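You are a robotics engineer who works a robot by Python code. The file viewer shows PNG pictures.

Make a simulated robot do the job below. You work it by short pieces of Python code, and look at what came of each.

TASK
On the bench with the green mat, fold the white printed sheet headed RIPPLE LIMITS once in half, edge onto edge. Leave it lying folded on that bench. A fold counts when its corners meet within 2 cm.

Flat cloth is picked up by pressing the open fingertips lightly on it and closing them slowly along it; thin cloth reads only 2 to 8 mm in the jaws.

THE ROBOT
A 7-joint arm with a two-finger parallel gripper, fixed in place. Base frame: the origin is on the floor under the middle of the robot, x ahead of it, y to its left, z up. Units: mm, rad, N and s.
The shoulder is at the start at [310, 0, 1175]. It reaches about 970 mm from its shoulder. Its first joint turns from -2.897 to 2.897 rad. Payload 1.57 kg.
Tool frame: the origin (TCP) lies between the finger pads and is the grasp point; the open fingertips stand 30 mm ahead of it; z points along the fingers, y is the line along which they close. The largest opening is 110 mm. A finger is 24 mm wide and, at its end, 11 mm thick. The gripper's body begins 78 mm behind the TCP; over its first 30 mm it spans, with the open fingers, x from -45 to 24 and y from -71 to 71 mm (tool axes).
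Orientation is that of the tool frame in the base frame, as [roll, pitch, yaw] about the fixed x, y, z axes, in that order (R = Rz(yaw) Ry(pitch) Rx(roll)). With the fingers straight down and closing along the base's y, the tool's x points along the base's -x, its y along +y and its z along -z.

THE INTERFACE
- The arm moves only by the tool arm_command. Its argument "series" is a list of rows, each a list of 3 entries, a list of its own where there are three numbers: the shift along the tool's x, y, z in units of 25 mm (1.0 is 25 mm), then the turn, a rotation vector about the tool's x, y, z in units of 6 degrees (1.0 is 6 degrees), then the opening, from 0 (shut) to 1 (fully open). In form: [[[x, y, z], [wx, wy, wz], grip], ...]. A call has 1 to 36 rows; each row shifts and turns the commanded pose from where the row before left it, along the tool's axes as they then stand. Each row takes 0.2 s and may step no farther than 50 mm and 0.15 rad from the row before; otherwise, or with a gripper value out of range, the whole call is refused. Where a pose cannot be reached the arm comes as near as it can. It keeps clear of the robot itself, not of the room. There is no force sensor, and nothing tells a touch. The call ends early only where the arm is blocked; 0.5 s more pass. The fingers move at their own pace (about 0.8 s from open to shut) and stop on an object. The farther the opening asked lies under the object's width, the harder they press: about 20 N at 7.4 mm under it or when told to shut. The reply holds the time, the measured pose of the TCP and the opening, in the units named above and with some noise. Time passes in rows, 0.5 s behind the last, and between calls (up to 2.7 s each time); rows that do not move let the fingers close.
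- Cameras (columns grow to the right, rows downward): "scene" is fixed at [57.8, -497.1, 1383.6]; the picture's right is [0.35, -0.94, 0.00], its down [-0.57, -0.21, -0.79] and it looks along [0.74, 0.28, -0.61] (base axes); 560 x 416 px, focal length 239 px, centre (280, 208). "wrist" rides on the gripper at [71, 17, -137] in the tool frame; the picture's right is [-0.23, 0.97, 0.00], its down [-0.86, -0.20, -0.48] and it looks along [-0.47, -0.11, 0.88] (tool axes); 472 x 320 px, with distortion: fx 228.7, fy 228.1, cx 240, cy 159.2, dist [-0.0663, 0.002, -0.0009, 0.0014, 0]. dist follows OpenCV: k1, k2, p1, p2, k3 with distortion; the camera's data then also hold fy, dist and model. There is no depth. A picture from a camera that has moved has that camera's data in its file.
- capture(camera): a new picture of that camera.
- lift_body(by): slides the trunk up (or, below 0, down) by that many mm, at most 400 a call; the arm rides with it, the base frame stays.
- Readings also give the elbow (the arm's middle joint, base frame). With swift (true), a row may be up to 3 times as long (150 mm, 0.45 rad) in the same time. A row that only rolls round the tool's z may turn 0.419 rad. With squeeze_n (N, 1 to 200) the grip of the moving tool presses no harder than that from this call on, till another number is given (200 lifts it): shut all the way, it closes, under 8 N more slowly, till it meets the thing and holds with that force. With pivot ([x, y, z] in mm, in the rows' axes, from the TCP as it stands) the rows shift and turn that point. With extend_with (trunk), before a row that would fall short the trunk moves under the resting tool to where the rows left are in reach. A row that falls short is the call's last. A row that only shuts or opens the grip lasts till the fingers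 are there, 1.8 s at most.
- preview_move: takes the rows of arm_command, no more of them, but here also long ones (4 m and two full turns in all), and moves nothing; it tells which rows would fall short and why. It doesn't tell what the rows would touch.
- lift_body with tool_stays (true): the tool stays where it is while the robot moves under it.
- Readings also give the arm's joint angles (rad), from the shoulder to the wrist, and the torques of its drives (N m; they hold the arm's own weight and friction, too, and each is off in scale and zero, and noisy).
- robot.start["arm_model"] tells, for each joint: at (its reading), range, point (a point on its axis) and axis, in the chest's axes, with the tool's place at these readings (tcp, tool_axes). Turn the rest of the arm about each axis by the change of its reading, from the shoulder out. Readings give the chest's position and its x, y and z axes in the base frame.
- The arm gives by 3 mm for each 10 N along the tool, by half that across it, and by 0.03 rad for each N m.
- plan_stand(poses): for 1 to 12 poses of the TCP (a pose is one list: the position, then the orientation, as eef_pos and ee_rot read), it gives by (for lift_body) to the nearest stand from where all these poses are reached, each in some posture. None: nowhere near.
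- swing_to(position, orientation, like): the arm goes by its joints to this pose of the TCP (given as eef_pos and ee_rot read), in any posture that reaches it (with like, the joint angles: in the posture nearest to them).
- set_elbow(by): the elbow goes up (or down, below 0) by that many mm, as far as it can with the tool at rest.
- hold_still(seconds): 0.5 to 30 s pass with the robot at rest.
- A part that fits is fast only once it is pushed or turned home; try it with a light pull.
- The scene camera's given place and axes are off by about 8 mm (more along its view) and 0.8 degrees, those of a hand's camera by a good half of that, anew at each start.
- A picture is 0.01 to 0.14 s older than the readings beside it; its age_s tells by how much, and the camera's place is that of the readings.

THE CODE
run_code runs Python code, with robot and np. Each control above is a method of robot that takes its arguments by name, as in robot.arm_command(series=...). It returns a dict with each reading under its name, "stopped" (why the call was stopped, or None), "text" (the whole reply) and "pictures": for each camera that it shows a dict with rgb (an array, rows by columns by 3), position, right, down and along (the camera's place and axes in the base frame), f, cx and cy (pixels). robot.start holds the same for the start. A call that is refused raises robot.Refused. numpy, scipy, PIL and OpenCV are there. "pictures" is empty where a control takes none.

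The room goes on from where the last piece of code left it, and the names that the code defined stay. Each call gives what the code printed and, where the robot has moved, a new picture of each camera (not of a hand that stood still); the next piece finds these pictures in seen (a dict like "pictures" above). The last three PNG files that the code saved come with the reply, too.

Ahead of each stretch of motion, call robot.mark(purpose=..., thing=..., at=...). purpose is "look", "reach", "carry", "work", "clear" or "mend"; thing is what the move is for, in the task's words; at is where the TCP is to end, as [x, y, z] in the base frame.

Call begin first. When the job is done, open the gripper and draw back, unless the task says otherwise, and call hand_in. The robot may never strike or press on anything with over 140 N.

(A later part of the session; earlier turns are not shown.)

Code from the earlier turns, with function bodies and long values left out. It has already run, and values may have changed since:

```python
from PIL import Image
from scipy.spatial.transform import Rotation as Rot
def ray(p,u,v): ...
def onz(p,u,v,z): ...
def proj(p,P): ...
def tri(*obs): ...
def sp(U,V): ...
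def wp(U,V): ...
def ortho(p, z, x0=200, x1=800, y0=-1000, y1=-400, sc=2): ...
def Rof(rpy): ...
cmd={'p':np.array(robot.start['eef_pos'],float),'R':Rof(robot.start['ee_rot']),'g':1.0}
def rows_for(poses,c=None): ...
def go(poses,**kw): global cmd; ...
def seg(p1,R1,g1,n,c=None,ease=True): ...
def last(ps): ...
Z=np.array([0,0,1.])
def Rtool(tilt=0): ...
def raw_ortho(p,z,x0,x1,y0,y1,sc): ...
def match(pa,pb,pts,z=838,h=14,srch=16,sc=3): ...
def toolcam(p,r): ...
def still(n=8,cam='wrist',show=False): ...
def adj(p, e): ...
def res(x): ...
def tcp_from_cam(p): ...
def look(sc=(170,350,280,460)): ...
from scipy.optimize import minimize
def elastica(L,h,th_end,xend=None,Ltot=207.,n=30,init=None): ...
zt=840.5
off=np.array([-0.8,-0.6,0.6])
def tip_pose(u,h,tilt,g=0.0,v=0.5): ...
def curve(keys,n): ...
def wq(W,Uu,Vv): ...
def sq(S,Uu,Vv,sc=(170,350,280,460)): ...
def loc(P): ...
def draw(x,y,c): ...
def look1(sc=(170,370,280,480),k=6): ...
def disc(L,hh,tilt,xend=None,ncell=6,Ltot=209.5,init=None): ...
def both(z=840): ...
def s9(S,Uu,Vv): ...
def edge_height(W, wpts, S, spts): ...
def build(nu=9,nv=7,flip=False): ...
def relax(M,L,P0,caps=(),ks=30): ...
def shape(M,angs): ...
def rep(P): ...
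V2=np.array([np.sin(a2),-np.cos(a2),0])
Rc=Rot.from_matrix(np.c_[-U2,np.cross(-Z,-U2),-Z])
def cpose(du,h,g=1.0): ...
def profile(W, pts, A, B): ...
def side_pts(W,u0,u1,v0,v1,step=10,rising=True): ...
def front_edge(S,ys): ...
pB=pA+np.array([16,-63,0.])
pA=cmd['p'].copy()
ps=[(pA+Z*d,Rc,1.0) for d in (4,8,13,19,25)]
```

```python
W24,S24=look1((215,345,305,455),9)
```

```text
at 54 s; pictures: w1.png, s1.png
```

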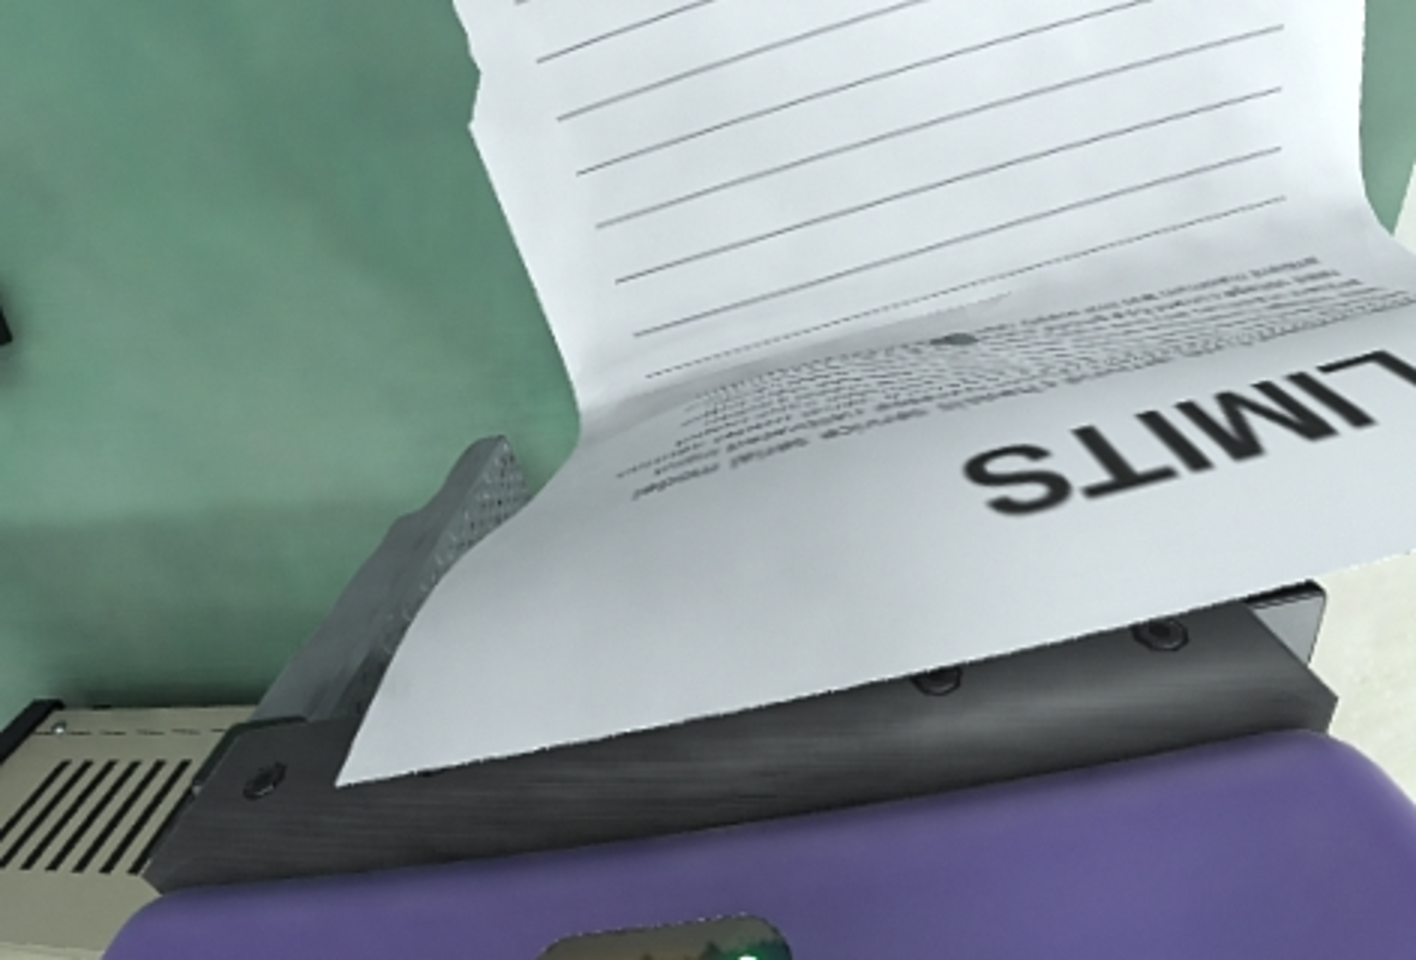

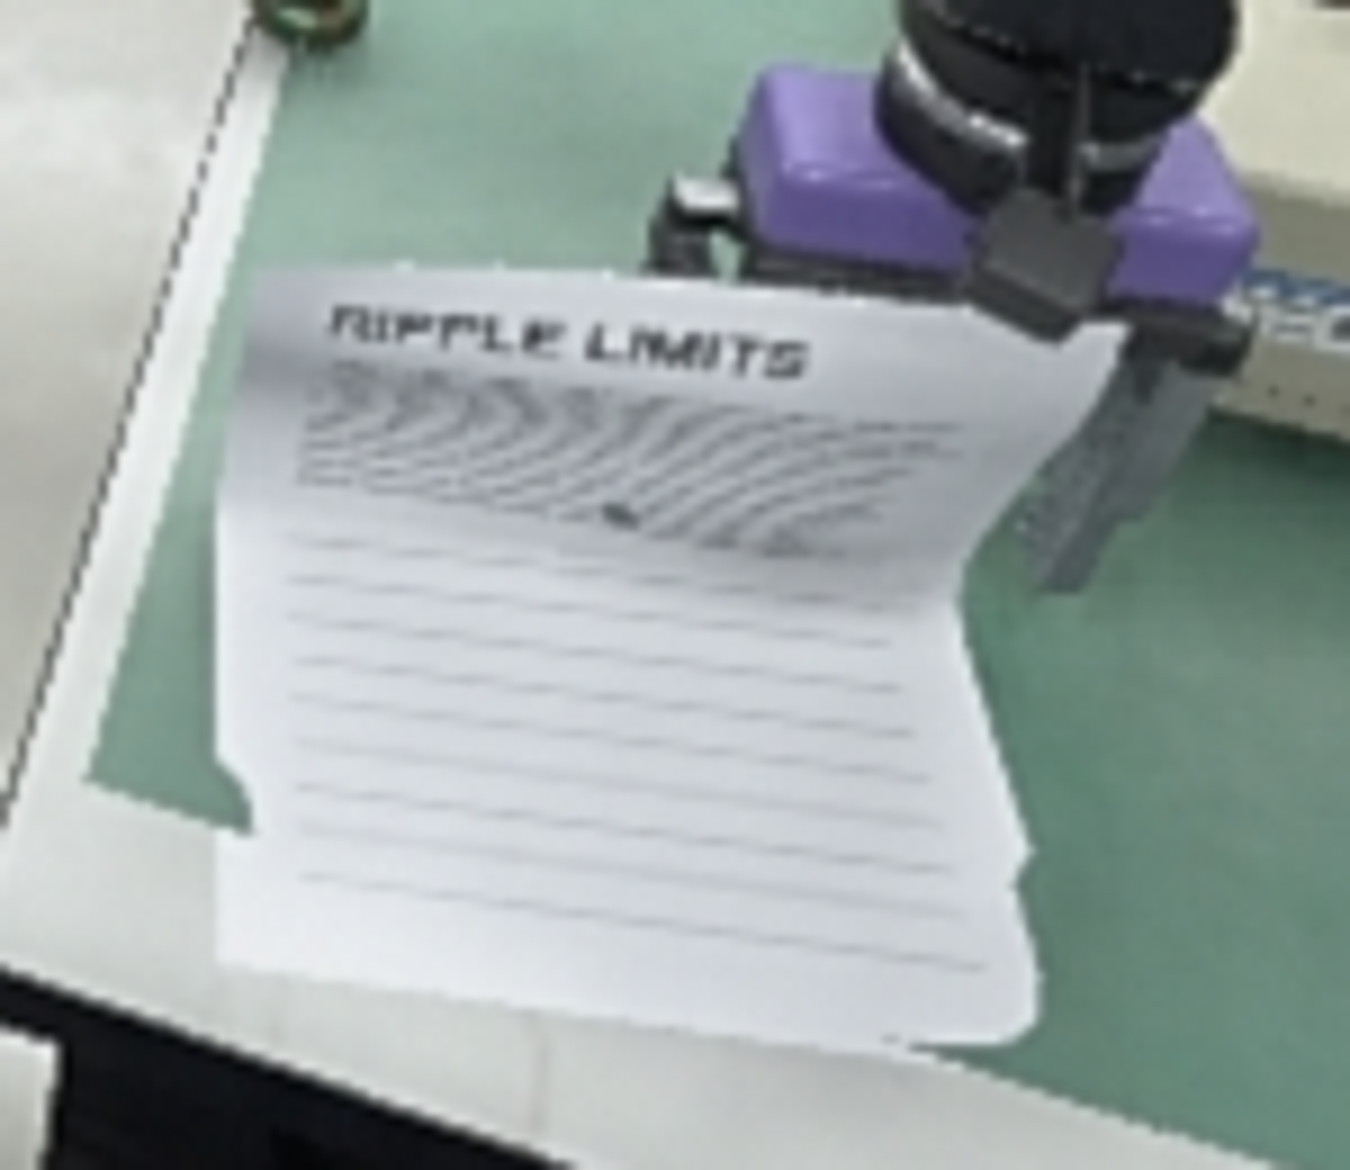

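```python
def s9b(S,Uu,Vv): return (S,305+(Uu+.5)/9-.5,215+(Vv+.5)/9-.5)
BLn=onz(*s9b(S24,216,960),839.5);e2=onz(*s9b(S24,880,1040),840);print(BLn,e2)
d=(e2-BLn);a3=np.arctan2(d[0],-d[1]);print(np.degrees(a3))
U3=np.array([np.cos(a3),np.sin(a3),0]);V3=np.array([np.sin(a3),-np.cos(a3),0])
def l3(P): d=P-BLn;return np.array([d@U3,d@V3,P[2]-840]).round(1)
for n,a,b in [('R9 s134',(647,376),(880,608)),('R8 s121',(634,334),(888,643)),('R7 s108',(615,282),(902,689)),('R6 s95',(596,227),(913,734)),('R5',(577,174),(928,778)),
              ('L9',(1285,197),(293,541)),('L8',(1282,148),(291,577)),('L7',(1281,88),(292,616)),('L6',(1283,28),(294,659)),
              ('text last L s158',(1321,259),(298,480)),('text last R',(698,391),(843,553)),('tip',(955,339),(620,515)),('model s235',(632,497),(962,427)),('S s258',(1015,478),(795,358)),('TR',(336,786),(1122,325))]:
    X,e=tri(wq(W24,*a),s9b(S24,*b));print(n,l3(X),X.round(),e)
print('left fingertip',l3(np.array([539,-645,860.])-V2*60))
```

```text
[ 358.64603407 -499.56602125  839.5       ] [ 395.89230321 -659.21635752  840.        ]
13.132158526875946
R9 s134 [131.1 198.7   0.9] [ 531. -663.  841.] [0.7, 0.7]
R8 s121 [118.5 197.6   1.4] [ 519. -665.  841.] [0.8, 0.8]
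R7 s108 [103.7 197.6   0.7] [ 505. -668.  841.] [0.6, 0.6]
R6 s95 [ 89.2 196.9   0.6] [ 490. -671.  841.] [0.8, 0.8]
R5 [ 75.8 196.9   0.5] [ 477. -674.  840.] [0.5, 0.5]
L9 [131.8  26.5   4.5] [ 493. -495.  844.] [0.4, 0.4]
L8 [120.2  25.6   1.9] [ 482. -497.  842.] [0.2, 0.2]
L7 [106.2  25.4   1.3] [ 468. -500.  841.] [0.3, 0.3]
L6 [92.4 25.   0.7] [ 454. -503.  841.] [0.1, 0.1]
text last L s158 [144.8  26.7  18. ] [ 506. -493.  858.] [0.9, 0.9]
text last R [132.4 183.1  21.9] [ 529. -648.  862.] [1.2, 1.2]
tip [137.7 119.9  23.1] [ 520. -585.  863.] [0.4, 0.4]
model s235 [116.5 187.   98.1] [ 515. -655.  938.] [0.4, 0.4]
S s258 [117.7 139.5 116.9] [ 505. -609.  957.] [0.3, 0.3]
TR [111.1 207.8 146.1] [ 514. -677.  986.] [0.1, 0.1]
left fingertip [147.5 122.8  20. ]
at 54 s; pictures: none, as the robot has not moved
```

```python
r=robot.hold_still(seconds=5.0);print(r['clock'])
W25,S25=look1((215,345,305,455),9)
Image.fromarray(np.dstack([W24['rgb'][...,1],W25['rgb'][...,1],W25['rgb'][...,1]])).resize((472*3,320*3),Image.BICUBIC).save('d.png')
```

```text
58.9
at 59 s; pictures: scene, wrist, w1.png, s1.png, d.png
```

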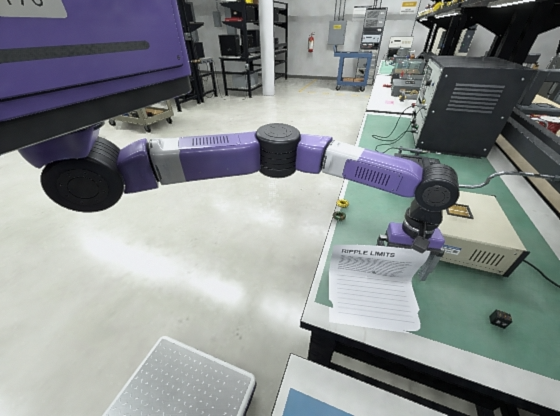

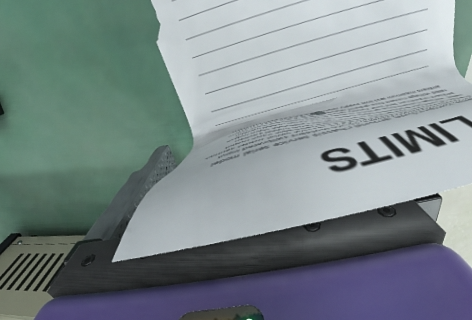

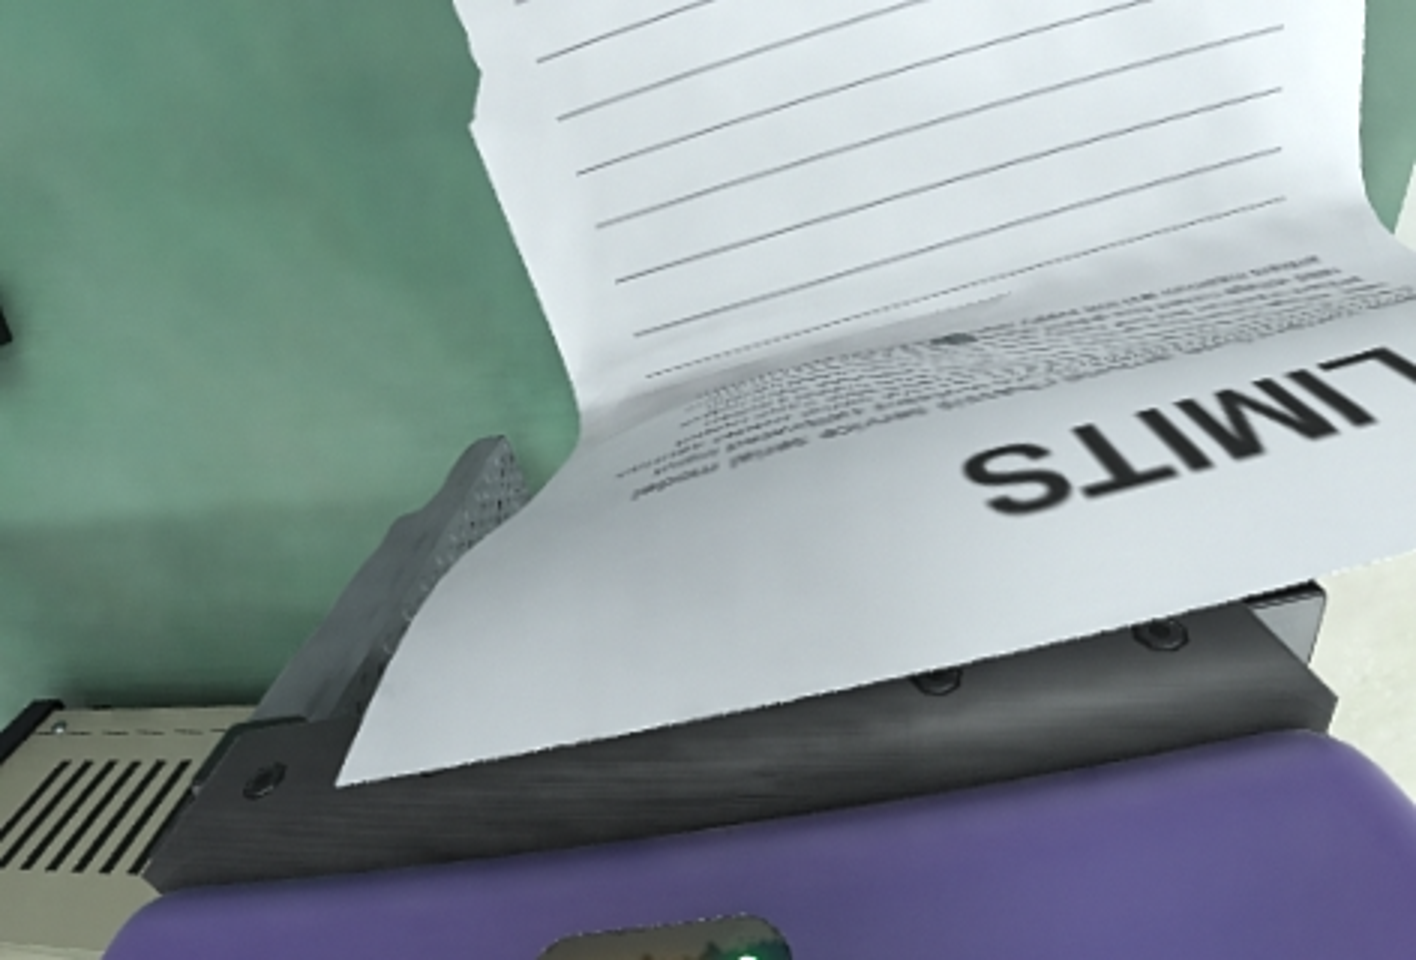

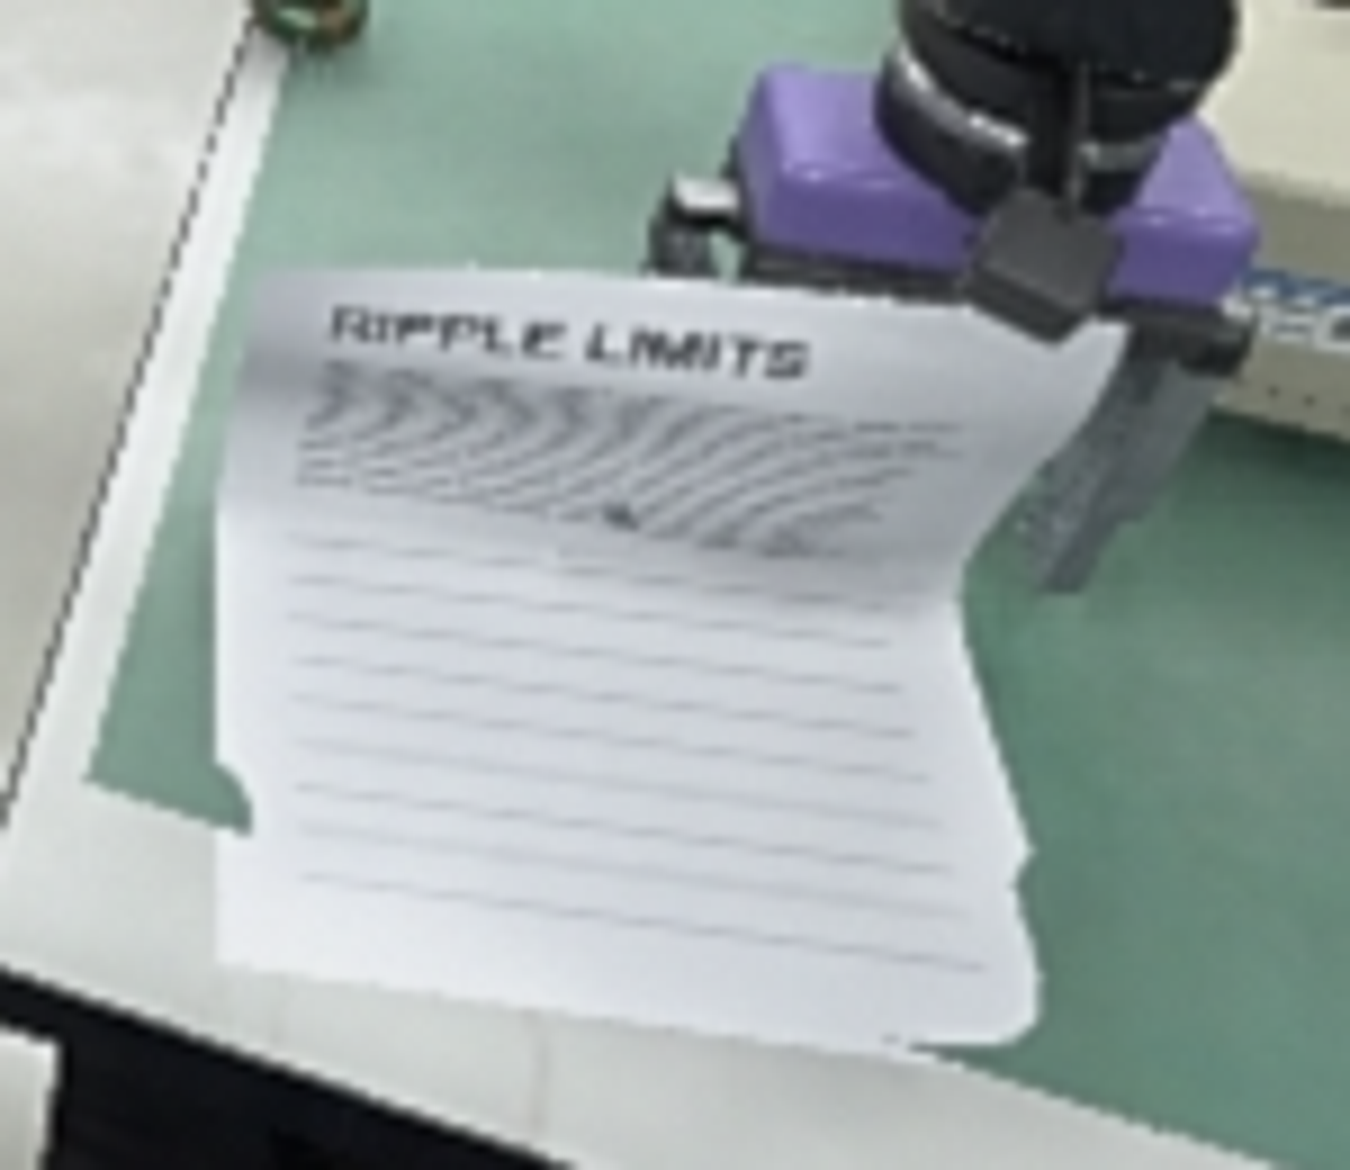

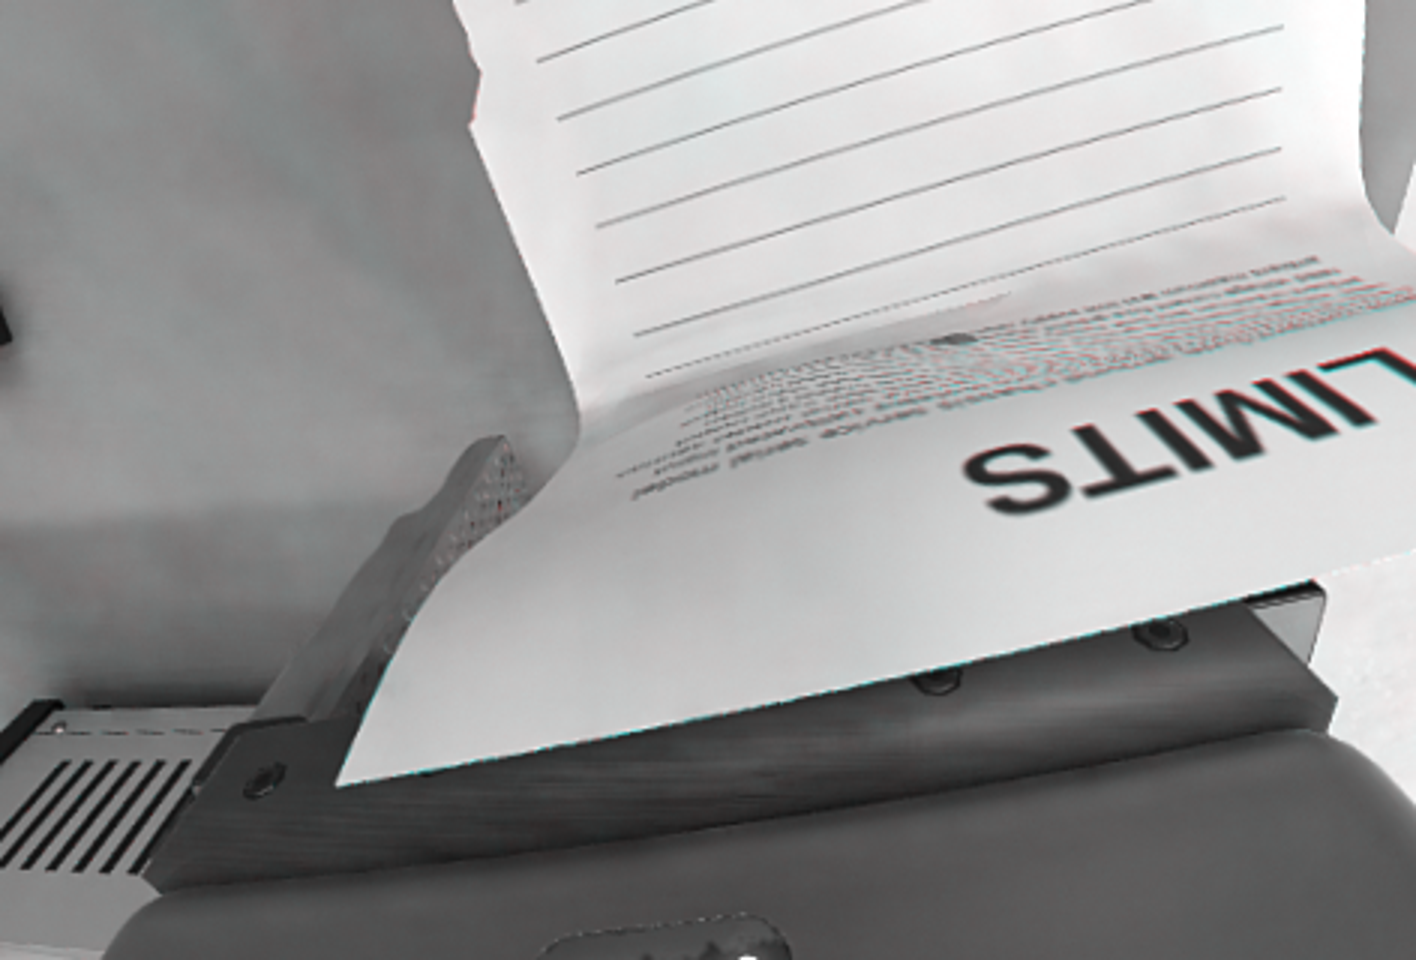

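```python
def build2(flip=False,nu=9,nv=7):
    a=279.4/(nu-1);b=215.9/(nv-1)
    X=np.array([[i*a,j*b,0] for i in range(nu) for j in range(nv)]);I=lambda i,j:i*nv+j
    T=[]
    for i in range(nu-1):
        for j in range(nv-1):
            T+=[(I(i,j),I(i+1,j),I(i+1,j+1)),(I(i,j),I(i+1,j+1),I(i,j+1))] if not flip else [(I(i,j),I(i+1,j),I(i,j+1)),(I(i+1,j),I(i+1,j+1),I(i,j+1))]
    he={}
    for t in T:
        for k in range(3):he[(t[k],t[(k+1)%3])]=t[(k+2)%3]
    H=np.array([(p,q,he[(p,q)],he[(q,p)]) for (p,q) in he if p<q and (q,p) in he])
    ed=np.array(sorted({tuple(sorted(e)) for e in he}))
    w=np.sum((X[H[:,0]]-X[H[:,1]])**2,1)/(a*b)
    row=np.where(H[:,0]//nv==H[:,1]//nv,H[:,0]//nv,-1);col=H[:,0]%nv
    return dict(X=X,H=H,ed=ed,l0=np.linalg.norm(X[ed[:,0]]-X[ed[:,1]],axis=1),w=w,row=row,col=col,a=a,b=b,nu=nu,nv=nv)
def dihed(P,H):
    x0,x1,x2,x3=[P[H[:,k]] for k in range(4)];e=x1-x0;le=np.linalg.norm(e,axis=1)
    n1=np.cross(e,x2-x0);n2=np.cross(x3-x0,e);a1=np.sum(n1*n1,1);a2=np.sum(n2*n2,1)
    th=np.arctan2(np.sum(np.cross(n2,n1)*e,1)/le,np.sum(n1*n2,1))
    g2=n1*(le/a1)[:,None];g3=n2*(le/a2)[:,None]
    t2=np.sum((x2-x0)*e,1)/le**2;t3=np.sum((x3-x0)*e,1)/le**2
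    return th,[-(1-t2)[:,None]*g2-(1-t3)[:,None]*g3,-t2[:,None]*g2-t3[:,None]*g3,g2,g3]
def relax2(M,L,P0,law='ang',th0=None,caps=(),pins=(),ks=400,iters=120,lim=2.5):
    H,ed,l0,w,a,nu,nv=[M[k] for k in('H','ed','l0','w','a','nu','nv')];n=nu*nv;wt=279.4*215.9/n;D=L**3;kk=ks*D/(a*a)
    th0=np.zeros(len(H)) if th0 is None else th0
    floor=np.zeros(n);floor[(nu//2+1)*nv:]=2.5
    def f(v):
        P=v.reshape(n,3);th,G=dihed(P,H);th=np.where((M['row']==4)&(th<-1.5),th+2*np.pi,th);d=th-th0
        if law=='ang':E=.5*d*d;dE=d
        else:E=1-np.cos(d);dE=np.sin(d)
        e=D*np.sum(w*E)+wt*P[:,2].sum();g=np.zeros((n,3));g[:,2]=wt
        for k in range(4):np.add.at(g,H[:,k],G[k]*(D*w*dE)[:,None])
        dd=P[ed[:,0]]-P[ed[:,1]];l=np.linalg.norm(dd,axis=1);s=l-l0;e+=.5*kk*np.sum(s*s);F=(kk*s/l)[:,None]*dd
        np.add.at(g,ed[:,0],F);np.add.at(g,ed[:,1],-F)
        return e/wt,g.ravel()/wt
    lo=np.full(3*n,-1e4);hi=np.full(3*n,1e4);lo[2::3]=floor
    for i,j,z in caps:hi[3*(i*nv+j)+2]=z
    v=P0.ravel().copy()
    for it in range(iters):
        h_=np.maximum(np.minimum(v+lim,hi),v-lim);l_=np.minimum(np.maximum(v-lim,lo),h_)
        o=minimize(f,v,jac=True,bounds=list(zip(l_,h_)),method='L-BFGS-B',options={'maxiter':150});dv=np.abs(o.x-v).max();v=o.x
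        if dv<0.04:break
    return v.reshape(nu,nv,3)
M2=build2();Ms=(None,None,None,None,M2['a'],M2['b'],9,7)
Pt=shape(Ms,[0,0,0,70,190,194,194,194]).reshape(-1,3);th,_=dihed(Pt,M2['H']);print([np.degrees(th[M2['row']==i]).mean().round() for i in range(1,8)])
import time
for L in (40,50,58):
    t=time.time();print('angle law L',L)
    Pa=relax2(M2,L,shape(Ms,[0,0,0,70,185,198,198,198]),iters=30);print(' free');rep(Pa)
    Pb=relax2(M2,L,shape(Ms,[0,0,0,35,200,180,180,180]),caps=[(5,3,5)],iters=30);print(' finger on top half');rep(Pb)
    Pc=relax2(M2,L,shape(Ms,[0,0,0,0,175,180,180,180]),caps=[(4,3,0.1),(5,3,4)],iters=30);print(' finger on fold');rep(Pc);print(time.time()-t)
```

```text
[np.float64(0.0), np.float64(0.0), np.float64(70.0), np.float64(120.0), np.float64(4.0), np.float64(-0.0), np.float64(-2.0)]
angle law L 40
 free
   fold z [39. 35. 30. 23. 15.  7.  0.] next z [27. 31. 33. 35. 36. 35. 33.] front z [2. 2. 2. 2. 2. 2. 2.] overshoot [ 34. -29.]
 finger on top half
   fold z [32. 25. 18.  8.  4.  2.  0.] next z [20. 21. 16.  5. 16. 22. 26.] front z [2. 2. 2. 2. 2. 2. 2.] overshoot [ 13. -14.]
 finger on fold
   fold z [24. 18. 10.  0.  0.  0.  0.] next z [17. 18. 13.  4. 14. 20. 25.] front z [2. 2. 2. 2. 2. 2. 2.] overshoot [  7. -13.]
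4.503902912139893
angle law L 50
 free
   fold z [32. 23. 15.  7.  2.  0.  0.] next z [49. 48. 46. 41. 35. 27. 17.] front z [2. 2. 2. 3. 3. 5. 6.] overshoot [  4. -80.]
 finger on top half
   fold z [41. 32. 22.  9.  5.  2.  0.] next z [32. 28. 19.  5. 20. 27. 31.] front z [2. 2. 2. 2. 2. 4. 8.] overshoot [ 22. -22.]
 finger on fold
   fold z [32. 23. 13.  0.  0.  0.  0.] next z [27. 25. 17.  4. 18. 25. 30.] front z [ 2.  2.  3.  2.  2.  6. 10.] overshoot [ 12. -20.]
7.229430913925171
angle law L 58
 free
   fold z [28. 19. 11.  5.  1.  0.  0.] next z [53. 51. 45. 38. 30. 21. 12.] front z [ 5. 13. 20. 26. 31. 35. 37.] overshoot [-11. -91.]
 finger on top half
   fold z [47. 36. 24.  9.  4.  1.  0.] next z [39. 33. 21.  5. 22. 30. 33.] front z [ 6.  5.  4.  2.  2.  8. 16.] overshoot [ 28. -27.]
 finger on fold
   fold z [35. 25. 14.  0.  0.  0.  0.] next z [32. 28. 19.  4. 20. 28. 32.] front z [ 2.  4.  4.  2.  6. 14. 21.] overshoot [ 14. -23.]
9.13751745223999
at 59 s; pictures: none, as the robot has not moved
```

```python
def sets(M,**k):
    t=np.zeros(len(M['H']))
    for n,v in k.items():
        i=int(n[1:]);m=M['row']==i;t[m]=np.radians(v)[M['col'][m]] if np.ndim(v) else np.radians(v)
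    return t
def rep2(n,P):
    print('  %-10s fold'%n,P[4,::3,2].round(),'r5',P[5,::3,2].round(),'r6',P[6,::3,2].round(),'r7',P[7,::3,2].round(),'front',P[-1,::3,2].round(),'over',(P[0,[0,-1],0]-P[-1,[0,-1],0]).round())
for L,s4 in ((62,25),(62,60),(70,25),(70,60),(70,95),(85,25),(85,95)):
    print('sin law L',L,'set',s4);t0=sets(M2,r4=s4,r7=-27)
    rep2('free',relax2(M2,L,shape(Ms,[0,0,0,70,185,198,198,180]),'sin',t0,iters=40))
    rep2('bowl',relax2(M2,L,shape(Ms,[0,0,0,35,200,180,180,160]),'sin',t0,caps=[(5,3,5)],iters=30))
    rep2('pressed',relax2(M2,L,shape(Ms,[0,0,0,0,175,180,180,160]),'sin',t0,caps=[(4,3,0.1),(5,3,4)],iters=30))
    rep2('held 14',relax2(M2,L,shape(Ms,[0,0,0,22,170,190,190,170]),'sin',t0,caps=[(4,1,14),(4,5,14)],iters=30))
```

```text
sin law L 62 set 25
  free       fold [40. 24.  4.] r5 [39. 37. 30.] r6 [23. 26. 26.] r7 [4. 7. 9.] front [2. 2. 3.] over [ 16. -17.]
  bowl       fold [10.  2.  0.] r5 [12.  5. 10.] r6 [8. 6. 8.] r7 [2. 2. 2.] front [ 6.  9. 10.] over [ 0. -3.]
  pressed    fold [8. 0. 0.] r5 [10.  4.  9.] r6 [8. 5. 7.] r7 [2. 2. 3.] front [ 7. 10. 10.] over [-0. -2.]
  held 14    fold [17.  9.  0.] r5 [23. 24. 22.] r6 [15. 17. 19.] r7 [2. 3. 5.] front [2. 2. 3.] over [  0. -12.]
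sin law L 62 set 60
  free       fold [29. 16.  1.] r5 [30. 28. 23.] r6 [17. 19. 19.] r7 [2. 3. 4.] front [2. 2. 2.] over [  7. -12.]
  bowl       fold [17.  4.  0.] r5 [17.  5. 15.] r6 [11.  6. 12.] r7 [2. 2. 4.] front [ 4.  7. 10.] over [ 2. -4.]
  pressed    fold [13.  0.  0.] r5 [15.  4. 15.] r6 [10.  6. 13.] r7 [2. 2. 5.] front [ 5.  8. 11.] over [ 1. -5.]
  held 14    fold [17.  9.  0.] r5 [24. 25. 23.] r6 [15. 18. 20.] r7 [2. 3. 6.] front [2. 2. 3.] over [  0. -12.]
sin law L 70 set 25
  free       fold [51. 33. 10.] r5 [50. 48. 39.] r6 [33. 38. 39.] r7 [11. 18. 24.] front [ 2. 10. 17.] over [ 26. -18.]
  bowl       fold [13.  3.  0.] r5 [14.  5. 11.] r6 [ 9.  6. 10.] r7 [2. 2. 4.] front [ 8. 10. 12.] over [ 1. -3.]
  pressed    fold [10.  0.  0.] r5 [12.  4. 11.] r6 [ 8.  5. 10.] r7 [2. 2. 4.] front [ 9. 11. 13.] over [-0. -3.]
  held 14    fold [18.  7.  0.] r5 [44. 41. 32.] r6 [45. 57. 58.] r7 [36. 54. 63.] front [37. 60. 73.] over [ -8. -62.]
sin law L 70 set 60
  free       fold [36. 21.  5.] r5 [36. 33. 28.] r6 [22. 25. 26.] r7 [ 4.  7. 11.] front [2. 3. 7.] over [  9. -12.]
  bowl       fold [19.  4.  0.] r5 [19.  5. 16.] r6 [12.  6. 14.] r7 [2. 2. 7.] front [ 6.  9. 14.] over [ 3. -5.]
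  pressed    fold [15.  0.  0.] r5 [17.  4. 17.] r6 [11.  6. 16.] r7 [ 2.  2. 10.] front [ 7.  9. 17.] over [ 1. -6.]
  held 14    fold [17.  9.  2.] r5 [26. 31. 31.] r6 [17. 30. 38.] r7 [ 2. 17. 29.] front [ 2. 17. 30.] over [ -1. -17.]
sin law L 70 set 95
  free       fold [24. 13.  2.] r5 [25. 22. 18.] r6 [16. 16. 15.] r7 [2. 2. 3.] front [2. 2. 3.] over [ 3. -7.]
  bowl       fold [16.  4.  0.] r5 [16.  5. 14.] r6 [10.  6. 12.] r7 [2. 2. 6.] front [ 7.  9. 13.] over [ 2. -4.]
  pressed    fold [13.  0.  0.] r5 [15.  4. 15.] r6 [10.  5. 14.] r7 [2. 2. 7.] front [ 7. 10. 15.] over [ 1. -5.]
  held 14    fold [17.  9.  1.] r5 [22. 21. 18.] r6 [14. 15. 16.] r7 [2. 2. 4.] front [2. 3. 4.] over [ 1. -7.]
sin law L 85 set 25
  free       fold [27. 11.  0.] r5 [57. 46. 31.] r6 [70. 70. 63.] r7 [72. 78. 79.] front [ 85.  94. 100.] over [-11. -80.]
  bowl       fold [16.  4.  1.] r5 [17.  5. 15.] r6 [11.  6. 15.] r7 [2. 2. 9.] front [ 9. 11. 18.] over [ 1. -5.]
  pressed    fold [12.  0.  0.] r5 [14.  4. 15.] r6 [10.  5. 15.] r7 [ 2.  2. 10.] front [10. 12. 20.] over [-0. -5.]
  held 14    fold [18.  7.  0.] r5 [49. 41. 30.] r6 [60. 63. 59.] r7 [57. 65. 68.] front [65. 76. 79.] over [-17. -73.]
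sin law L 85 set 95
  free       fold [25. 15.  5.] r5 [27. 28. 25.] r6 [18. 25. 28.] r7 [ 4. 13. 20.] front [ 4. 15. 24.] over [ 3. -7.]
  bowl       fold [18.  4.  1.] r5 [18.  5. 17.] r6 [11.  6. 17.] r7 [ 2.  2. 11.] front [ 9. 11. 20.] over [ 2. -5.]
  pressed    fold [15.  0.  0.] r5 [16.  4. 17.] r6 [11.  5. 18.] r7 [ 2.  2. 13.] front [ 9. 11. 22.] over [ 1. -6.]
  held 14    fold [16. 10.  4.] r5 [24. 27. 27.] r6 [19. 29. 35.] r7 [10. 22. 32.] front [15. 29. 41.] over [  1. -11.]
at 59 s; pictures: none, as the robot has not moved
```

```python
F3=BLn+U3*139+V3*108;F3[2]=zt
R3=Rot.from_matrix(np.c_[-U3,np.cross(-Z,-U3),-Z])
def fp(du,h,g=1.0,dv=0,R=None): return (F3+U3*du+V3*dv+Z*(h+30)+off,R or R3,g)
print(l3(cmd['p']-off))
tg=fp(30,68)
ps=seg(tg[0],R3,1.0,8)
for i,q in enumerate(ps[:-1]): q[0][:]+=U3*8*np.sin(np.pi*(i+1)/8)
robot.mark(purpose="mend",thing="lay the top half of the RIPPLE LIMITS sheet down again",at=fp(-35,4)[0].round().tolist())
r=go(ps)
W26,S26=look1((215,345,305,455),9)
```

```text
[144.4 181.8  50.5]
clock: 60.9
eef_pos: [547.0, -565.7, 938.9]
ee_rot: [-3.14, -0.001, -2.916]
opening: 109.9
joint angles: [0.548, 1.655, 1.639, 1.339, 1.475, 1.522, 1.033]
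joint torques: [2.49, 21.98, -9.49, -2.24, -0.17, 0.31, 0.02]
elbow: [614.0, -232.6, 1197.3]
joints allow a turn about the tool's z of: [1.92, -4.014]
trunk travel left (down, up): [-350.0, 260.0]
chest position: [309.9, -1.0, 1165.9]
chest axes: [[1.0, 0.0, -0.0006], [0.0, 1.0, 0.0008], [0.0006, -0.0008, 1.0]]
stopped None cmd [ 547.  -566.9  939.1] err [ 0.   1.2 -0.2] rot err [-0.0018  0.0006 -0.0036]
at 61 s; pictures: scene, wrist, w1.png, s1.png
```

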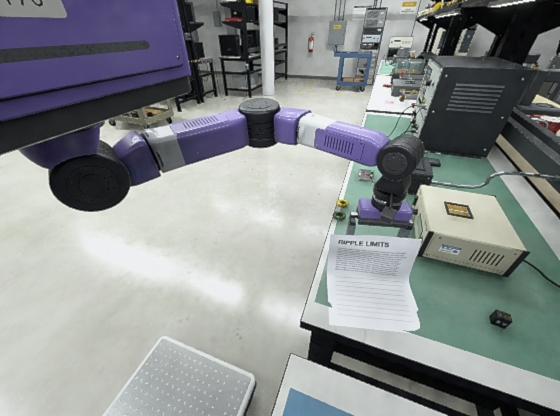

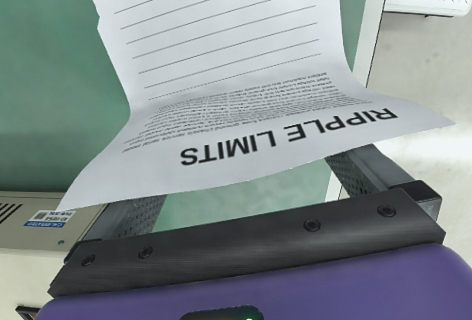

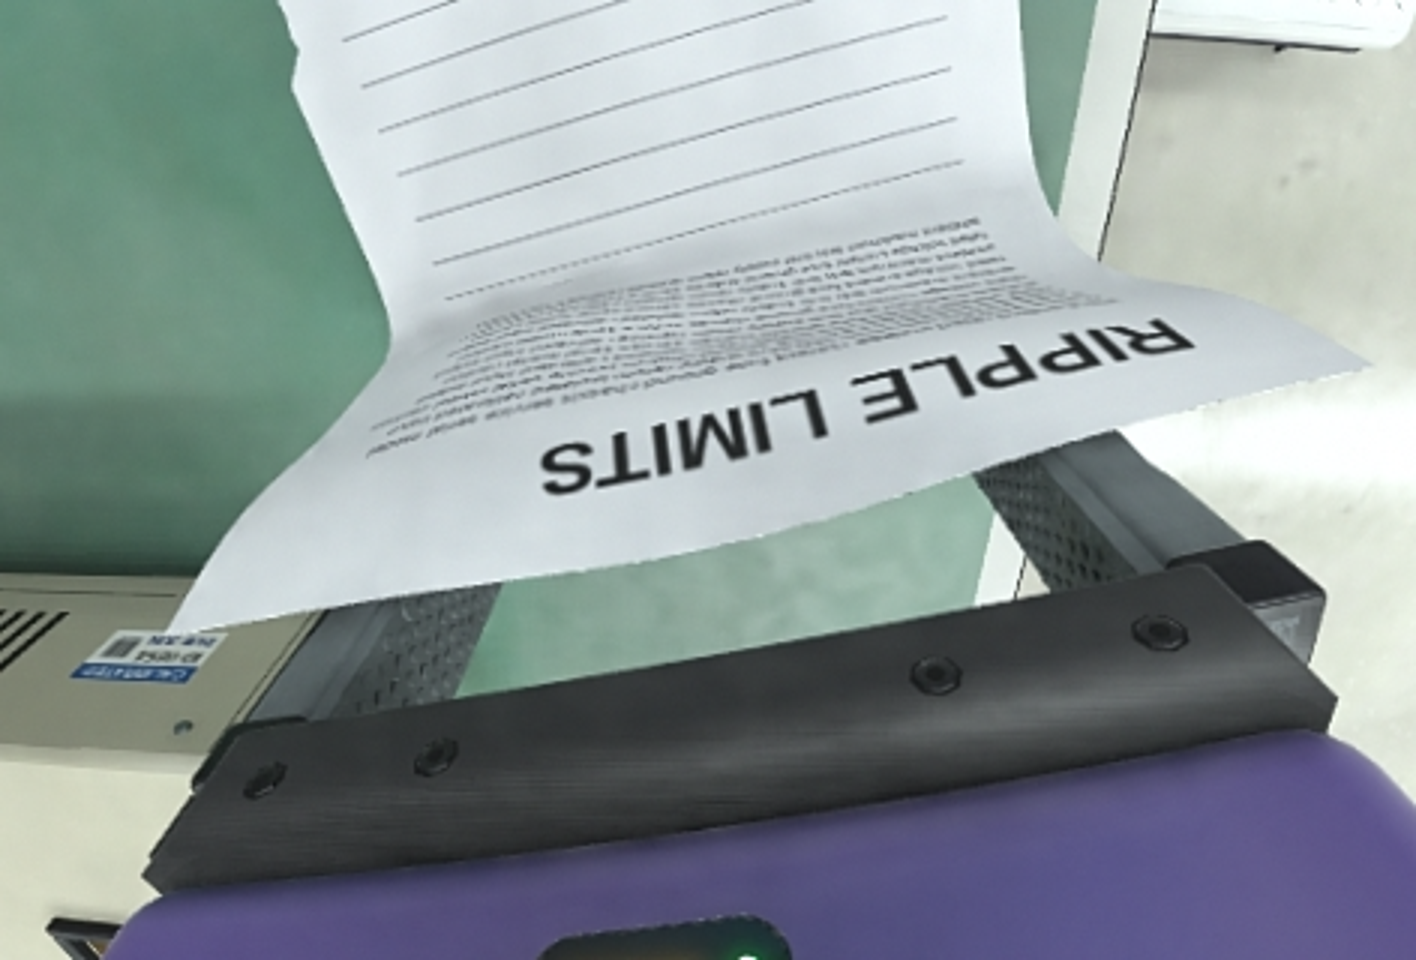

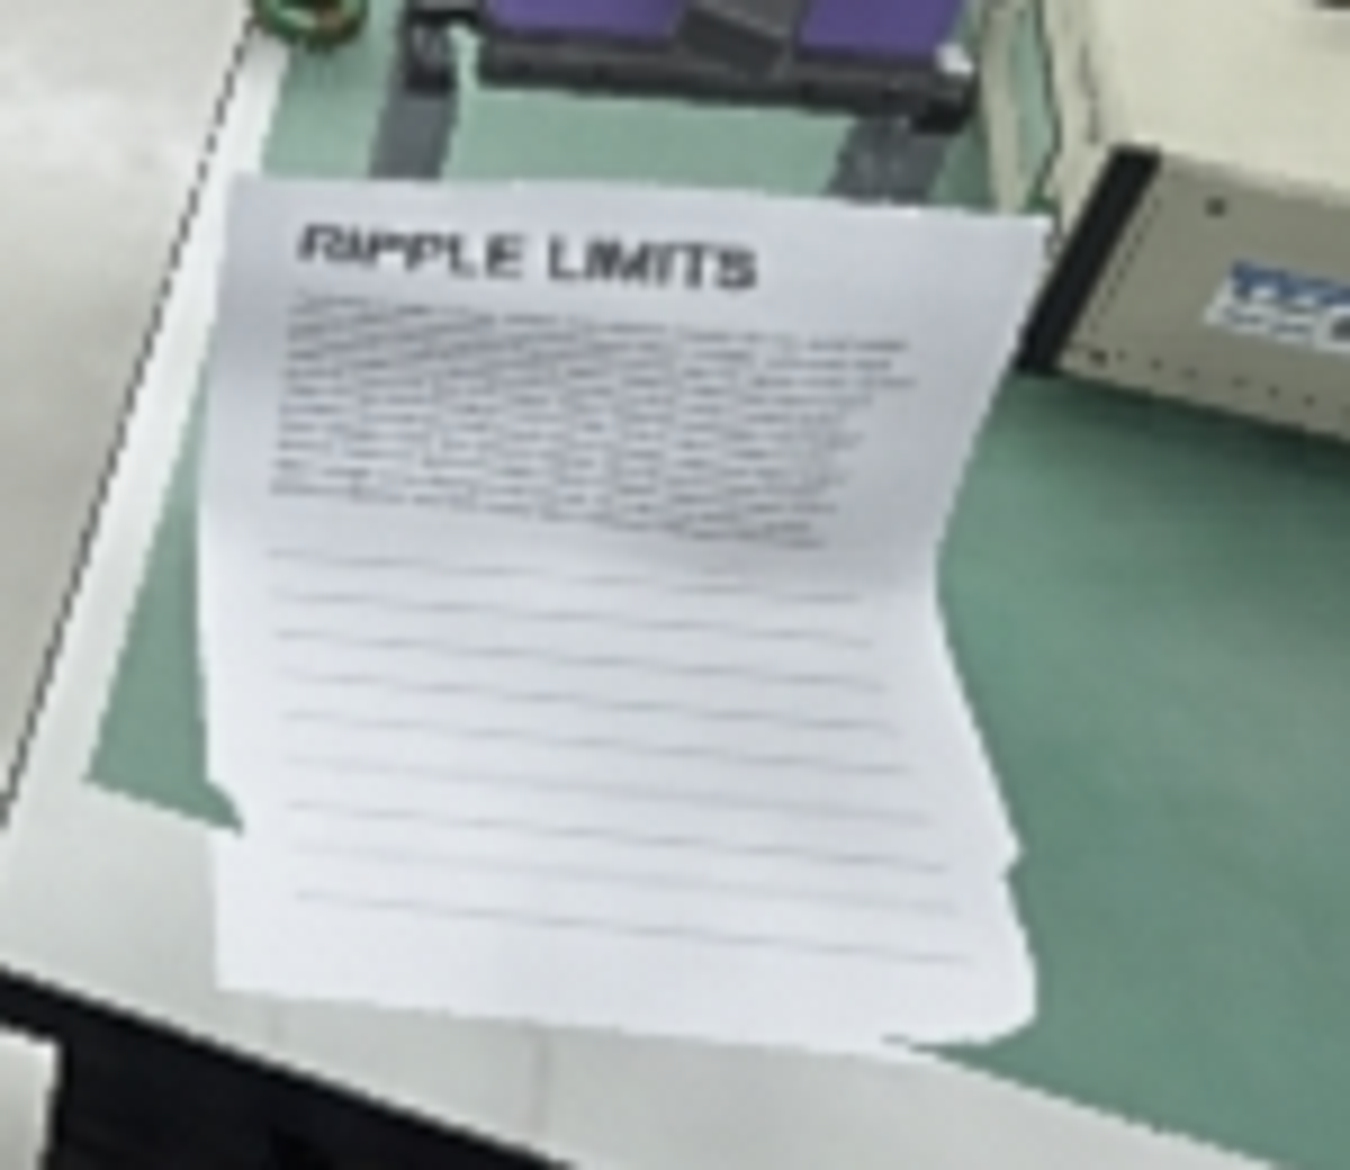

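```python
W26,S26=look1((215,345,305,455),9)
BLn=onz(*s9b(S26,218,988),839.5);e2=onz(*s9b(S26,880,1043),840);d=(e2-BLn);a3=np.arctan2(d[0],-d[1]);print(BLn,np.degrees(a3))
U3=np.array([np.cos(a3),np.sin(a3),0]);V3=np.array([np.sin(a3),-np.cos(a3),0])
for n,a,b in [('R6',(398,175),(897,731)),('R7',(416,220),(886,687)),('R8',(432,263),(872,643)),('R9',(445,298),(862,598)),('R last',(487,315),(825,545)),('R model',(366,455),(907,345)),('TR',(168,632),(1051,216)),
 ('L6',(947,17),(282,678)),('L7',(950,68),(277,635)),('L8',(957,118),(273,594)),('L9',(963,161),(269,551)),('L last',(980,220),(273,488)),('L first',(1118,302),(294,297)),('R of RIPPLE',(1180,335),(305,242)),('TL',(1372,365),(234,175)),('L of LIMITS',(825,433),(552,250)),('S',(567,468),(740,270))]:
    X,e=tri(wq(W26,*a),s9b(S26,*b));print(n,l3(X),e)
print('tips',l3(np.array(r['eef_pos'])-Z*30))
```

```text
[ 351.59191721 -501.49778517  839.5       ] 15.421988159418683
R6 [ 89.8 196.2   0.3] [0.6, 0.6]
R7 [104.  197.2   0.2] [0.2, 0.2]
R8 [118.2 197.6   1. ] [0.4, 0.4]
R9 [129.4 196.2   6.7] [0.1, 0.1]
R last [136.1 181.3  21.2] [1.9, 1.9]
R model [144.4 186.4  99.1] [0.8, 0.8]
TR [152.4 211.9 142.4] [0.2, 0.2]
L6 [92.6 24.   0.6] [0.9, 0.9]
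L7 [106.5  24.4   0.7] [0.3, 0.3]
L8 [120.6  24.4   1.1] [0.4, 0.4]
L9 [133.3  24.4   4. ] [0.2, 0.2]
L last [149.5  25.2  14.5] [0.6, 0.6]
L first [156.6  21.9  90.5] [0.4, 0.4]
R of RIPPLE [156.9  21.9 112.8] [0.7, 0.7]
TL [161.5   0.3 132.2] [0.4, 0.4]
L of LIMITS [159.   89.7 113.1] [0.8, 0.8]
S [152.6 139.  115.3] [0.0, 0.0]
tips [171.3 113.9  68.9]
at 61 s; pictures: w1.png, s1.png
```

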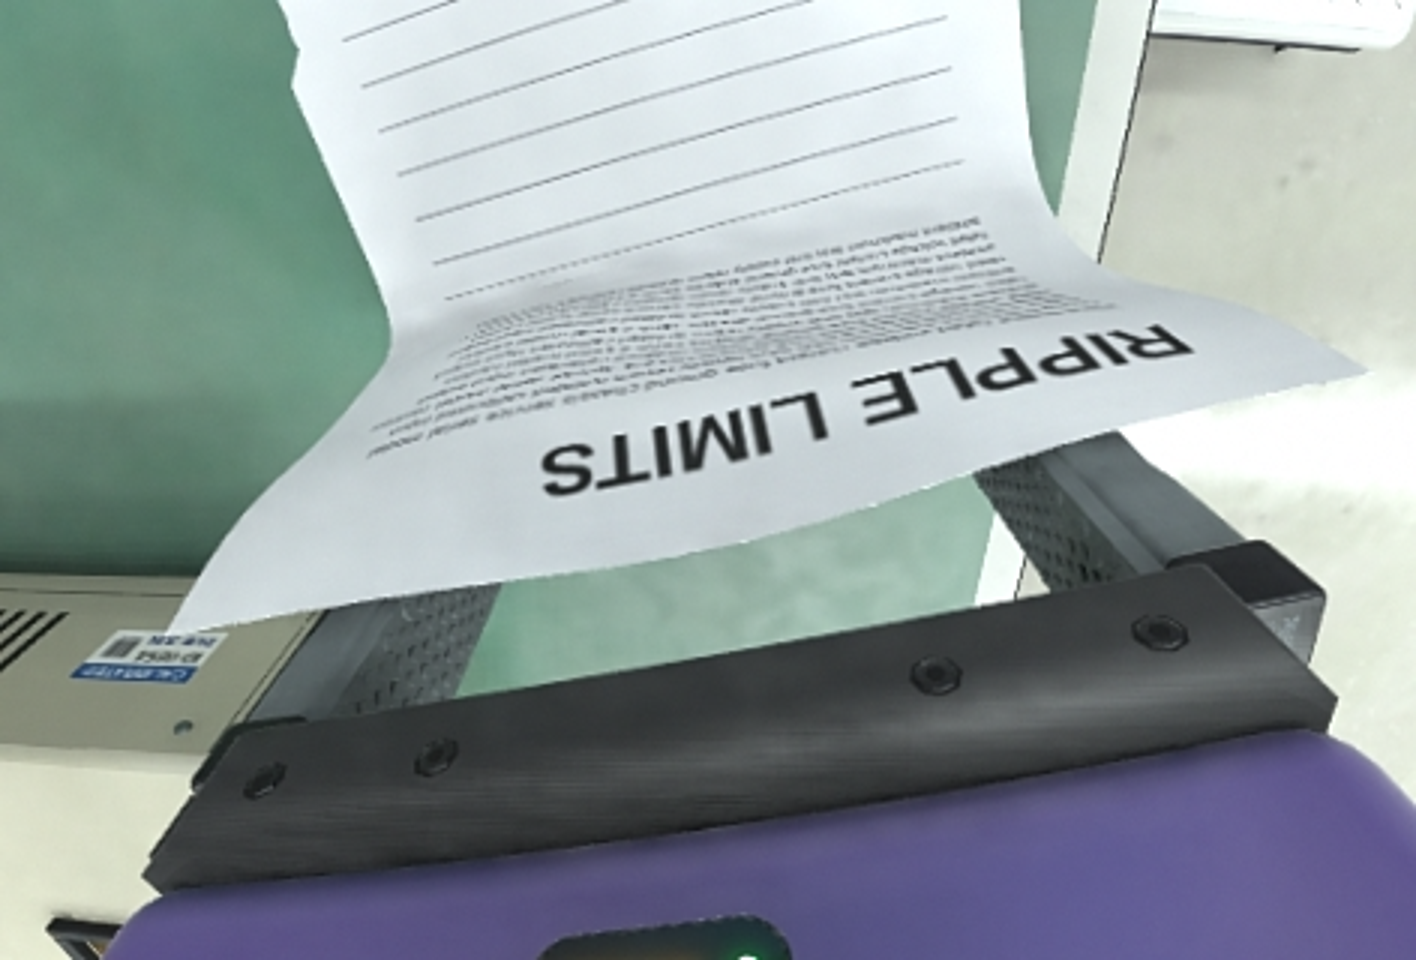

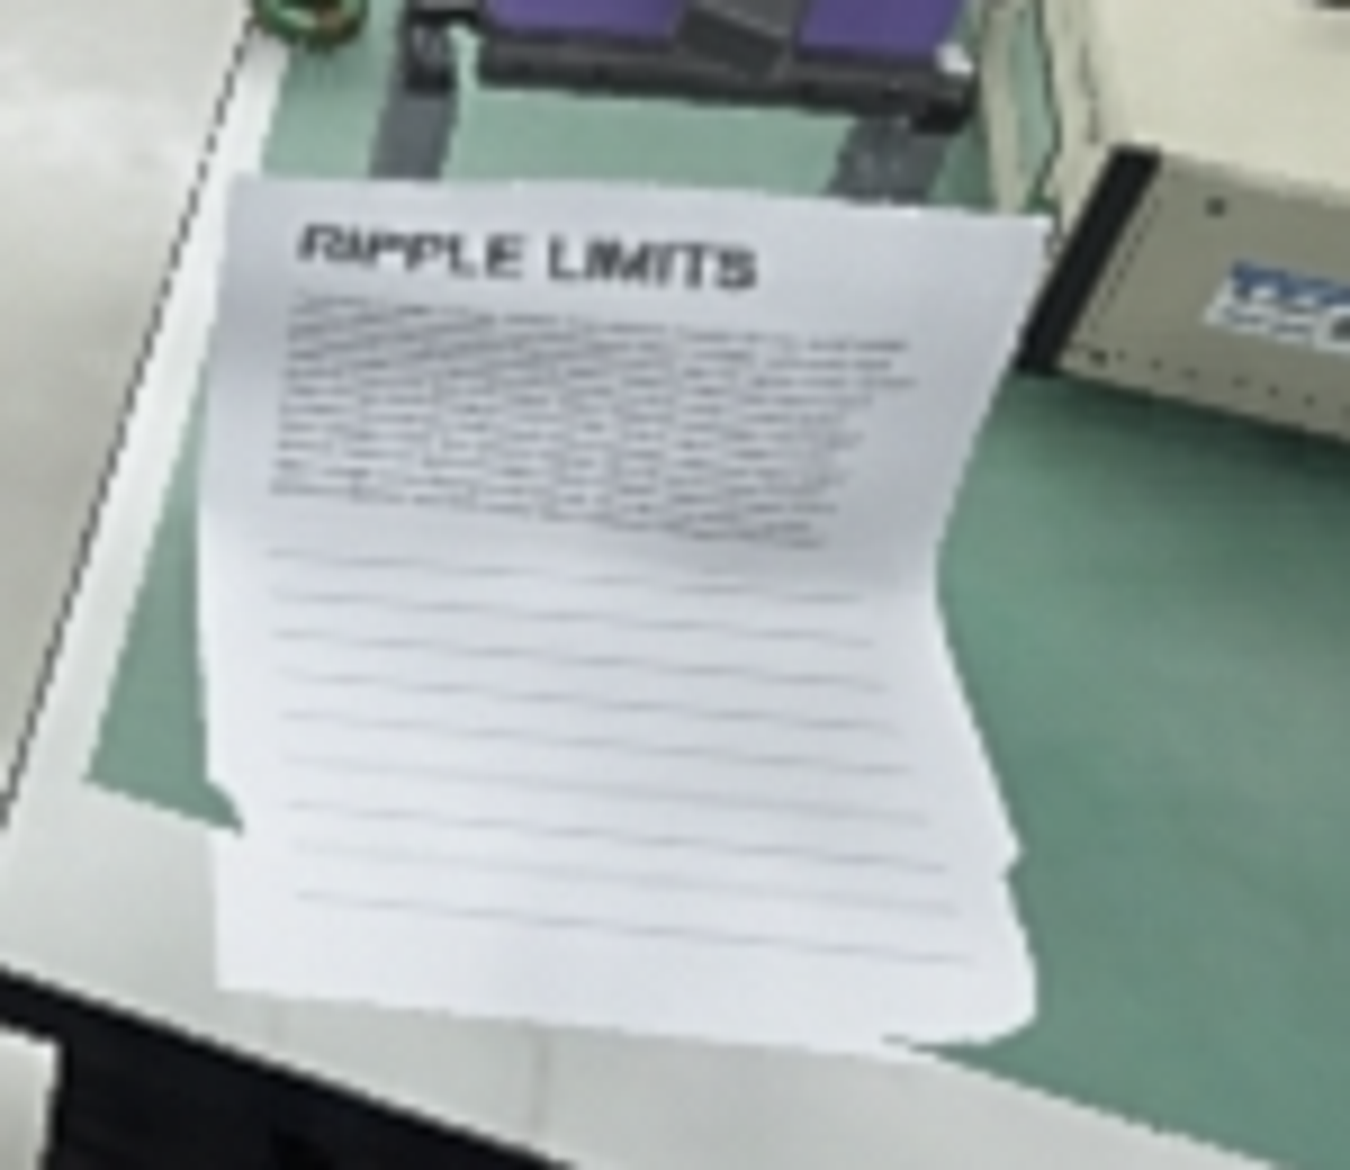

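```python
B3=BLn.copy();B3[2]=zt
def sp3(u,h,v=112,g=1.0,R=None): return (B3+U3*u+V3*v+Z*(h+30)+off,R or R3,g)
print(l3(cmd['p']-off))
ps=[sp3(u+12,h,v) for u,h,v in [(150,69,113),(135,69,112),(119,65,111),(105,57,110),(94,47,109),(87,36,108),(84,27,108),(83,20,108)]]
robot.mark(purpose="mend",thing="lay the top half of the RIPPLE LIMITS sheet down again",at=ps[-1][0].round().tolist())
r=go(ps)
W27,S27=both()
```

```text
[171.9 114.7  98.5]
clock: 63.1
eef_pos: [472.2, -579.8, 890.9]
ee_rot: [-3.141, -0.001, -2.916]
opening: 109.9
joint angles: [0.658, 1.595, 1.689, 1.386, 1.524, 1.457, 0.878]
joint torques: [2.58, 22.3, -9.36, -1.73, -0.13, 0.19, 0.0]
elbow: [591.5, -260.7, 1171.2]
joints allow a turn about the tool's z of: [2.094, -3.84]
trunk travel left (down, up): [-350.0, 260.0]
chest position: [309.8, -1.1, 1165.9]
chest axes: [[1.0, 0.0, -0.0005], [0.0, 1.0, 0.0009], [0.0005, -0.0009, 1.0]]
stopped None cmd [ 471.1 -580.9  891.1] err [ 1.1  1.1 -0.2] rot err [-0.0008  0.0008 -0.0036]
at 63 s; pictures: scene, wrist, w1.png, s1.png, os.png
```

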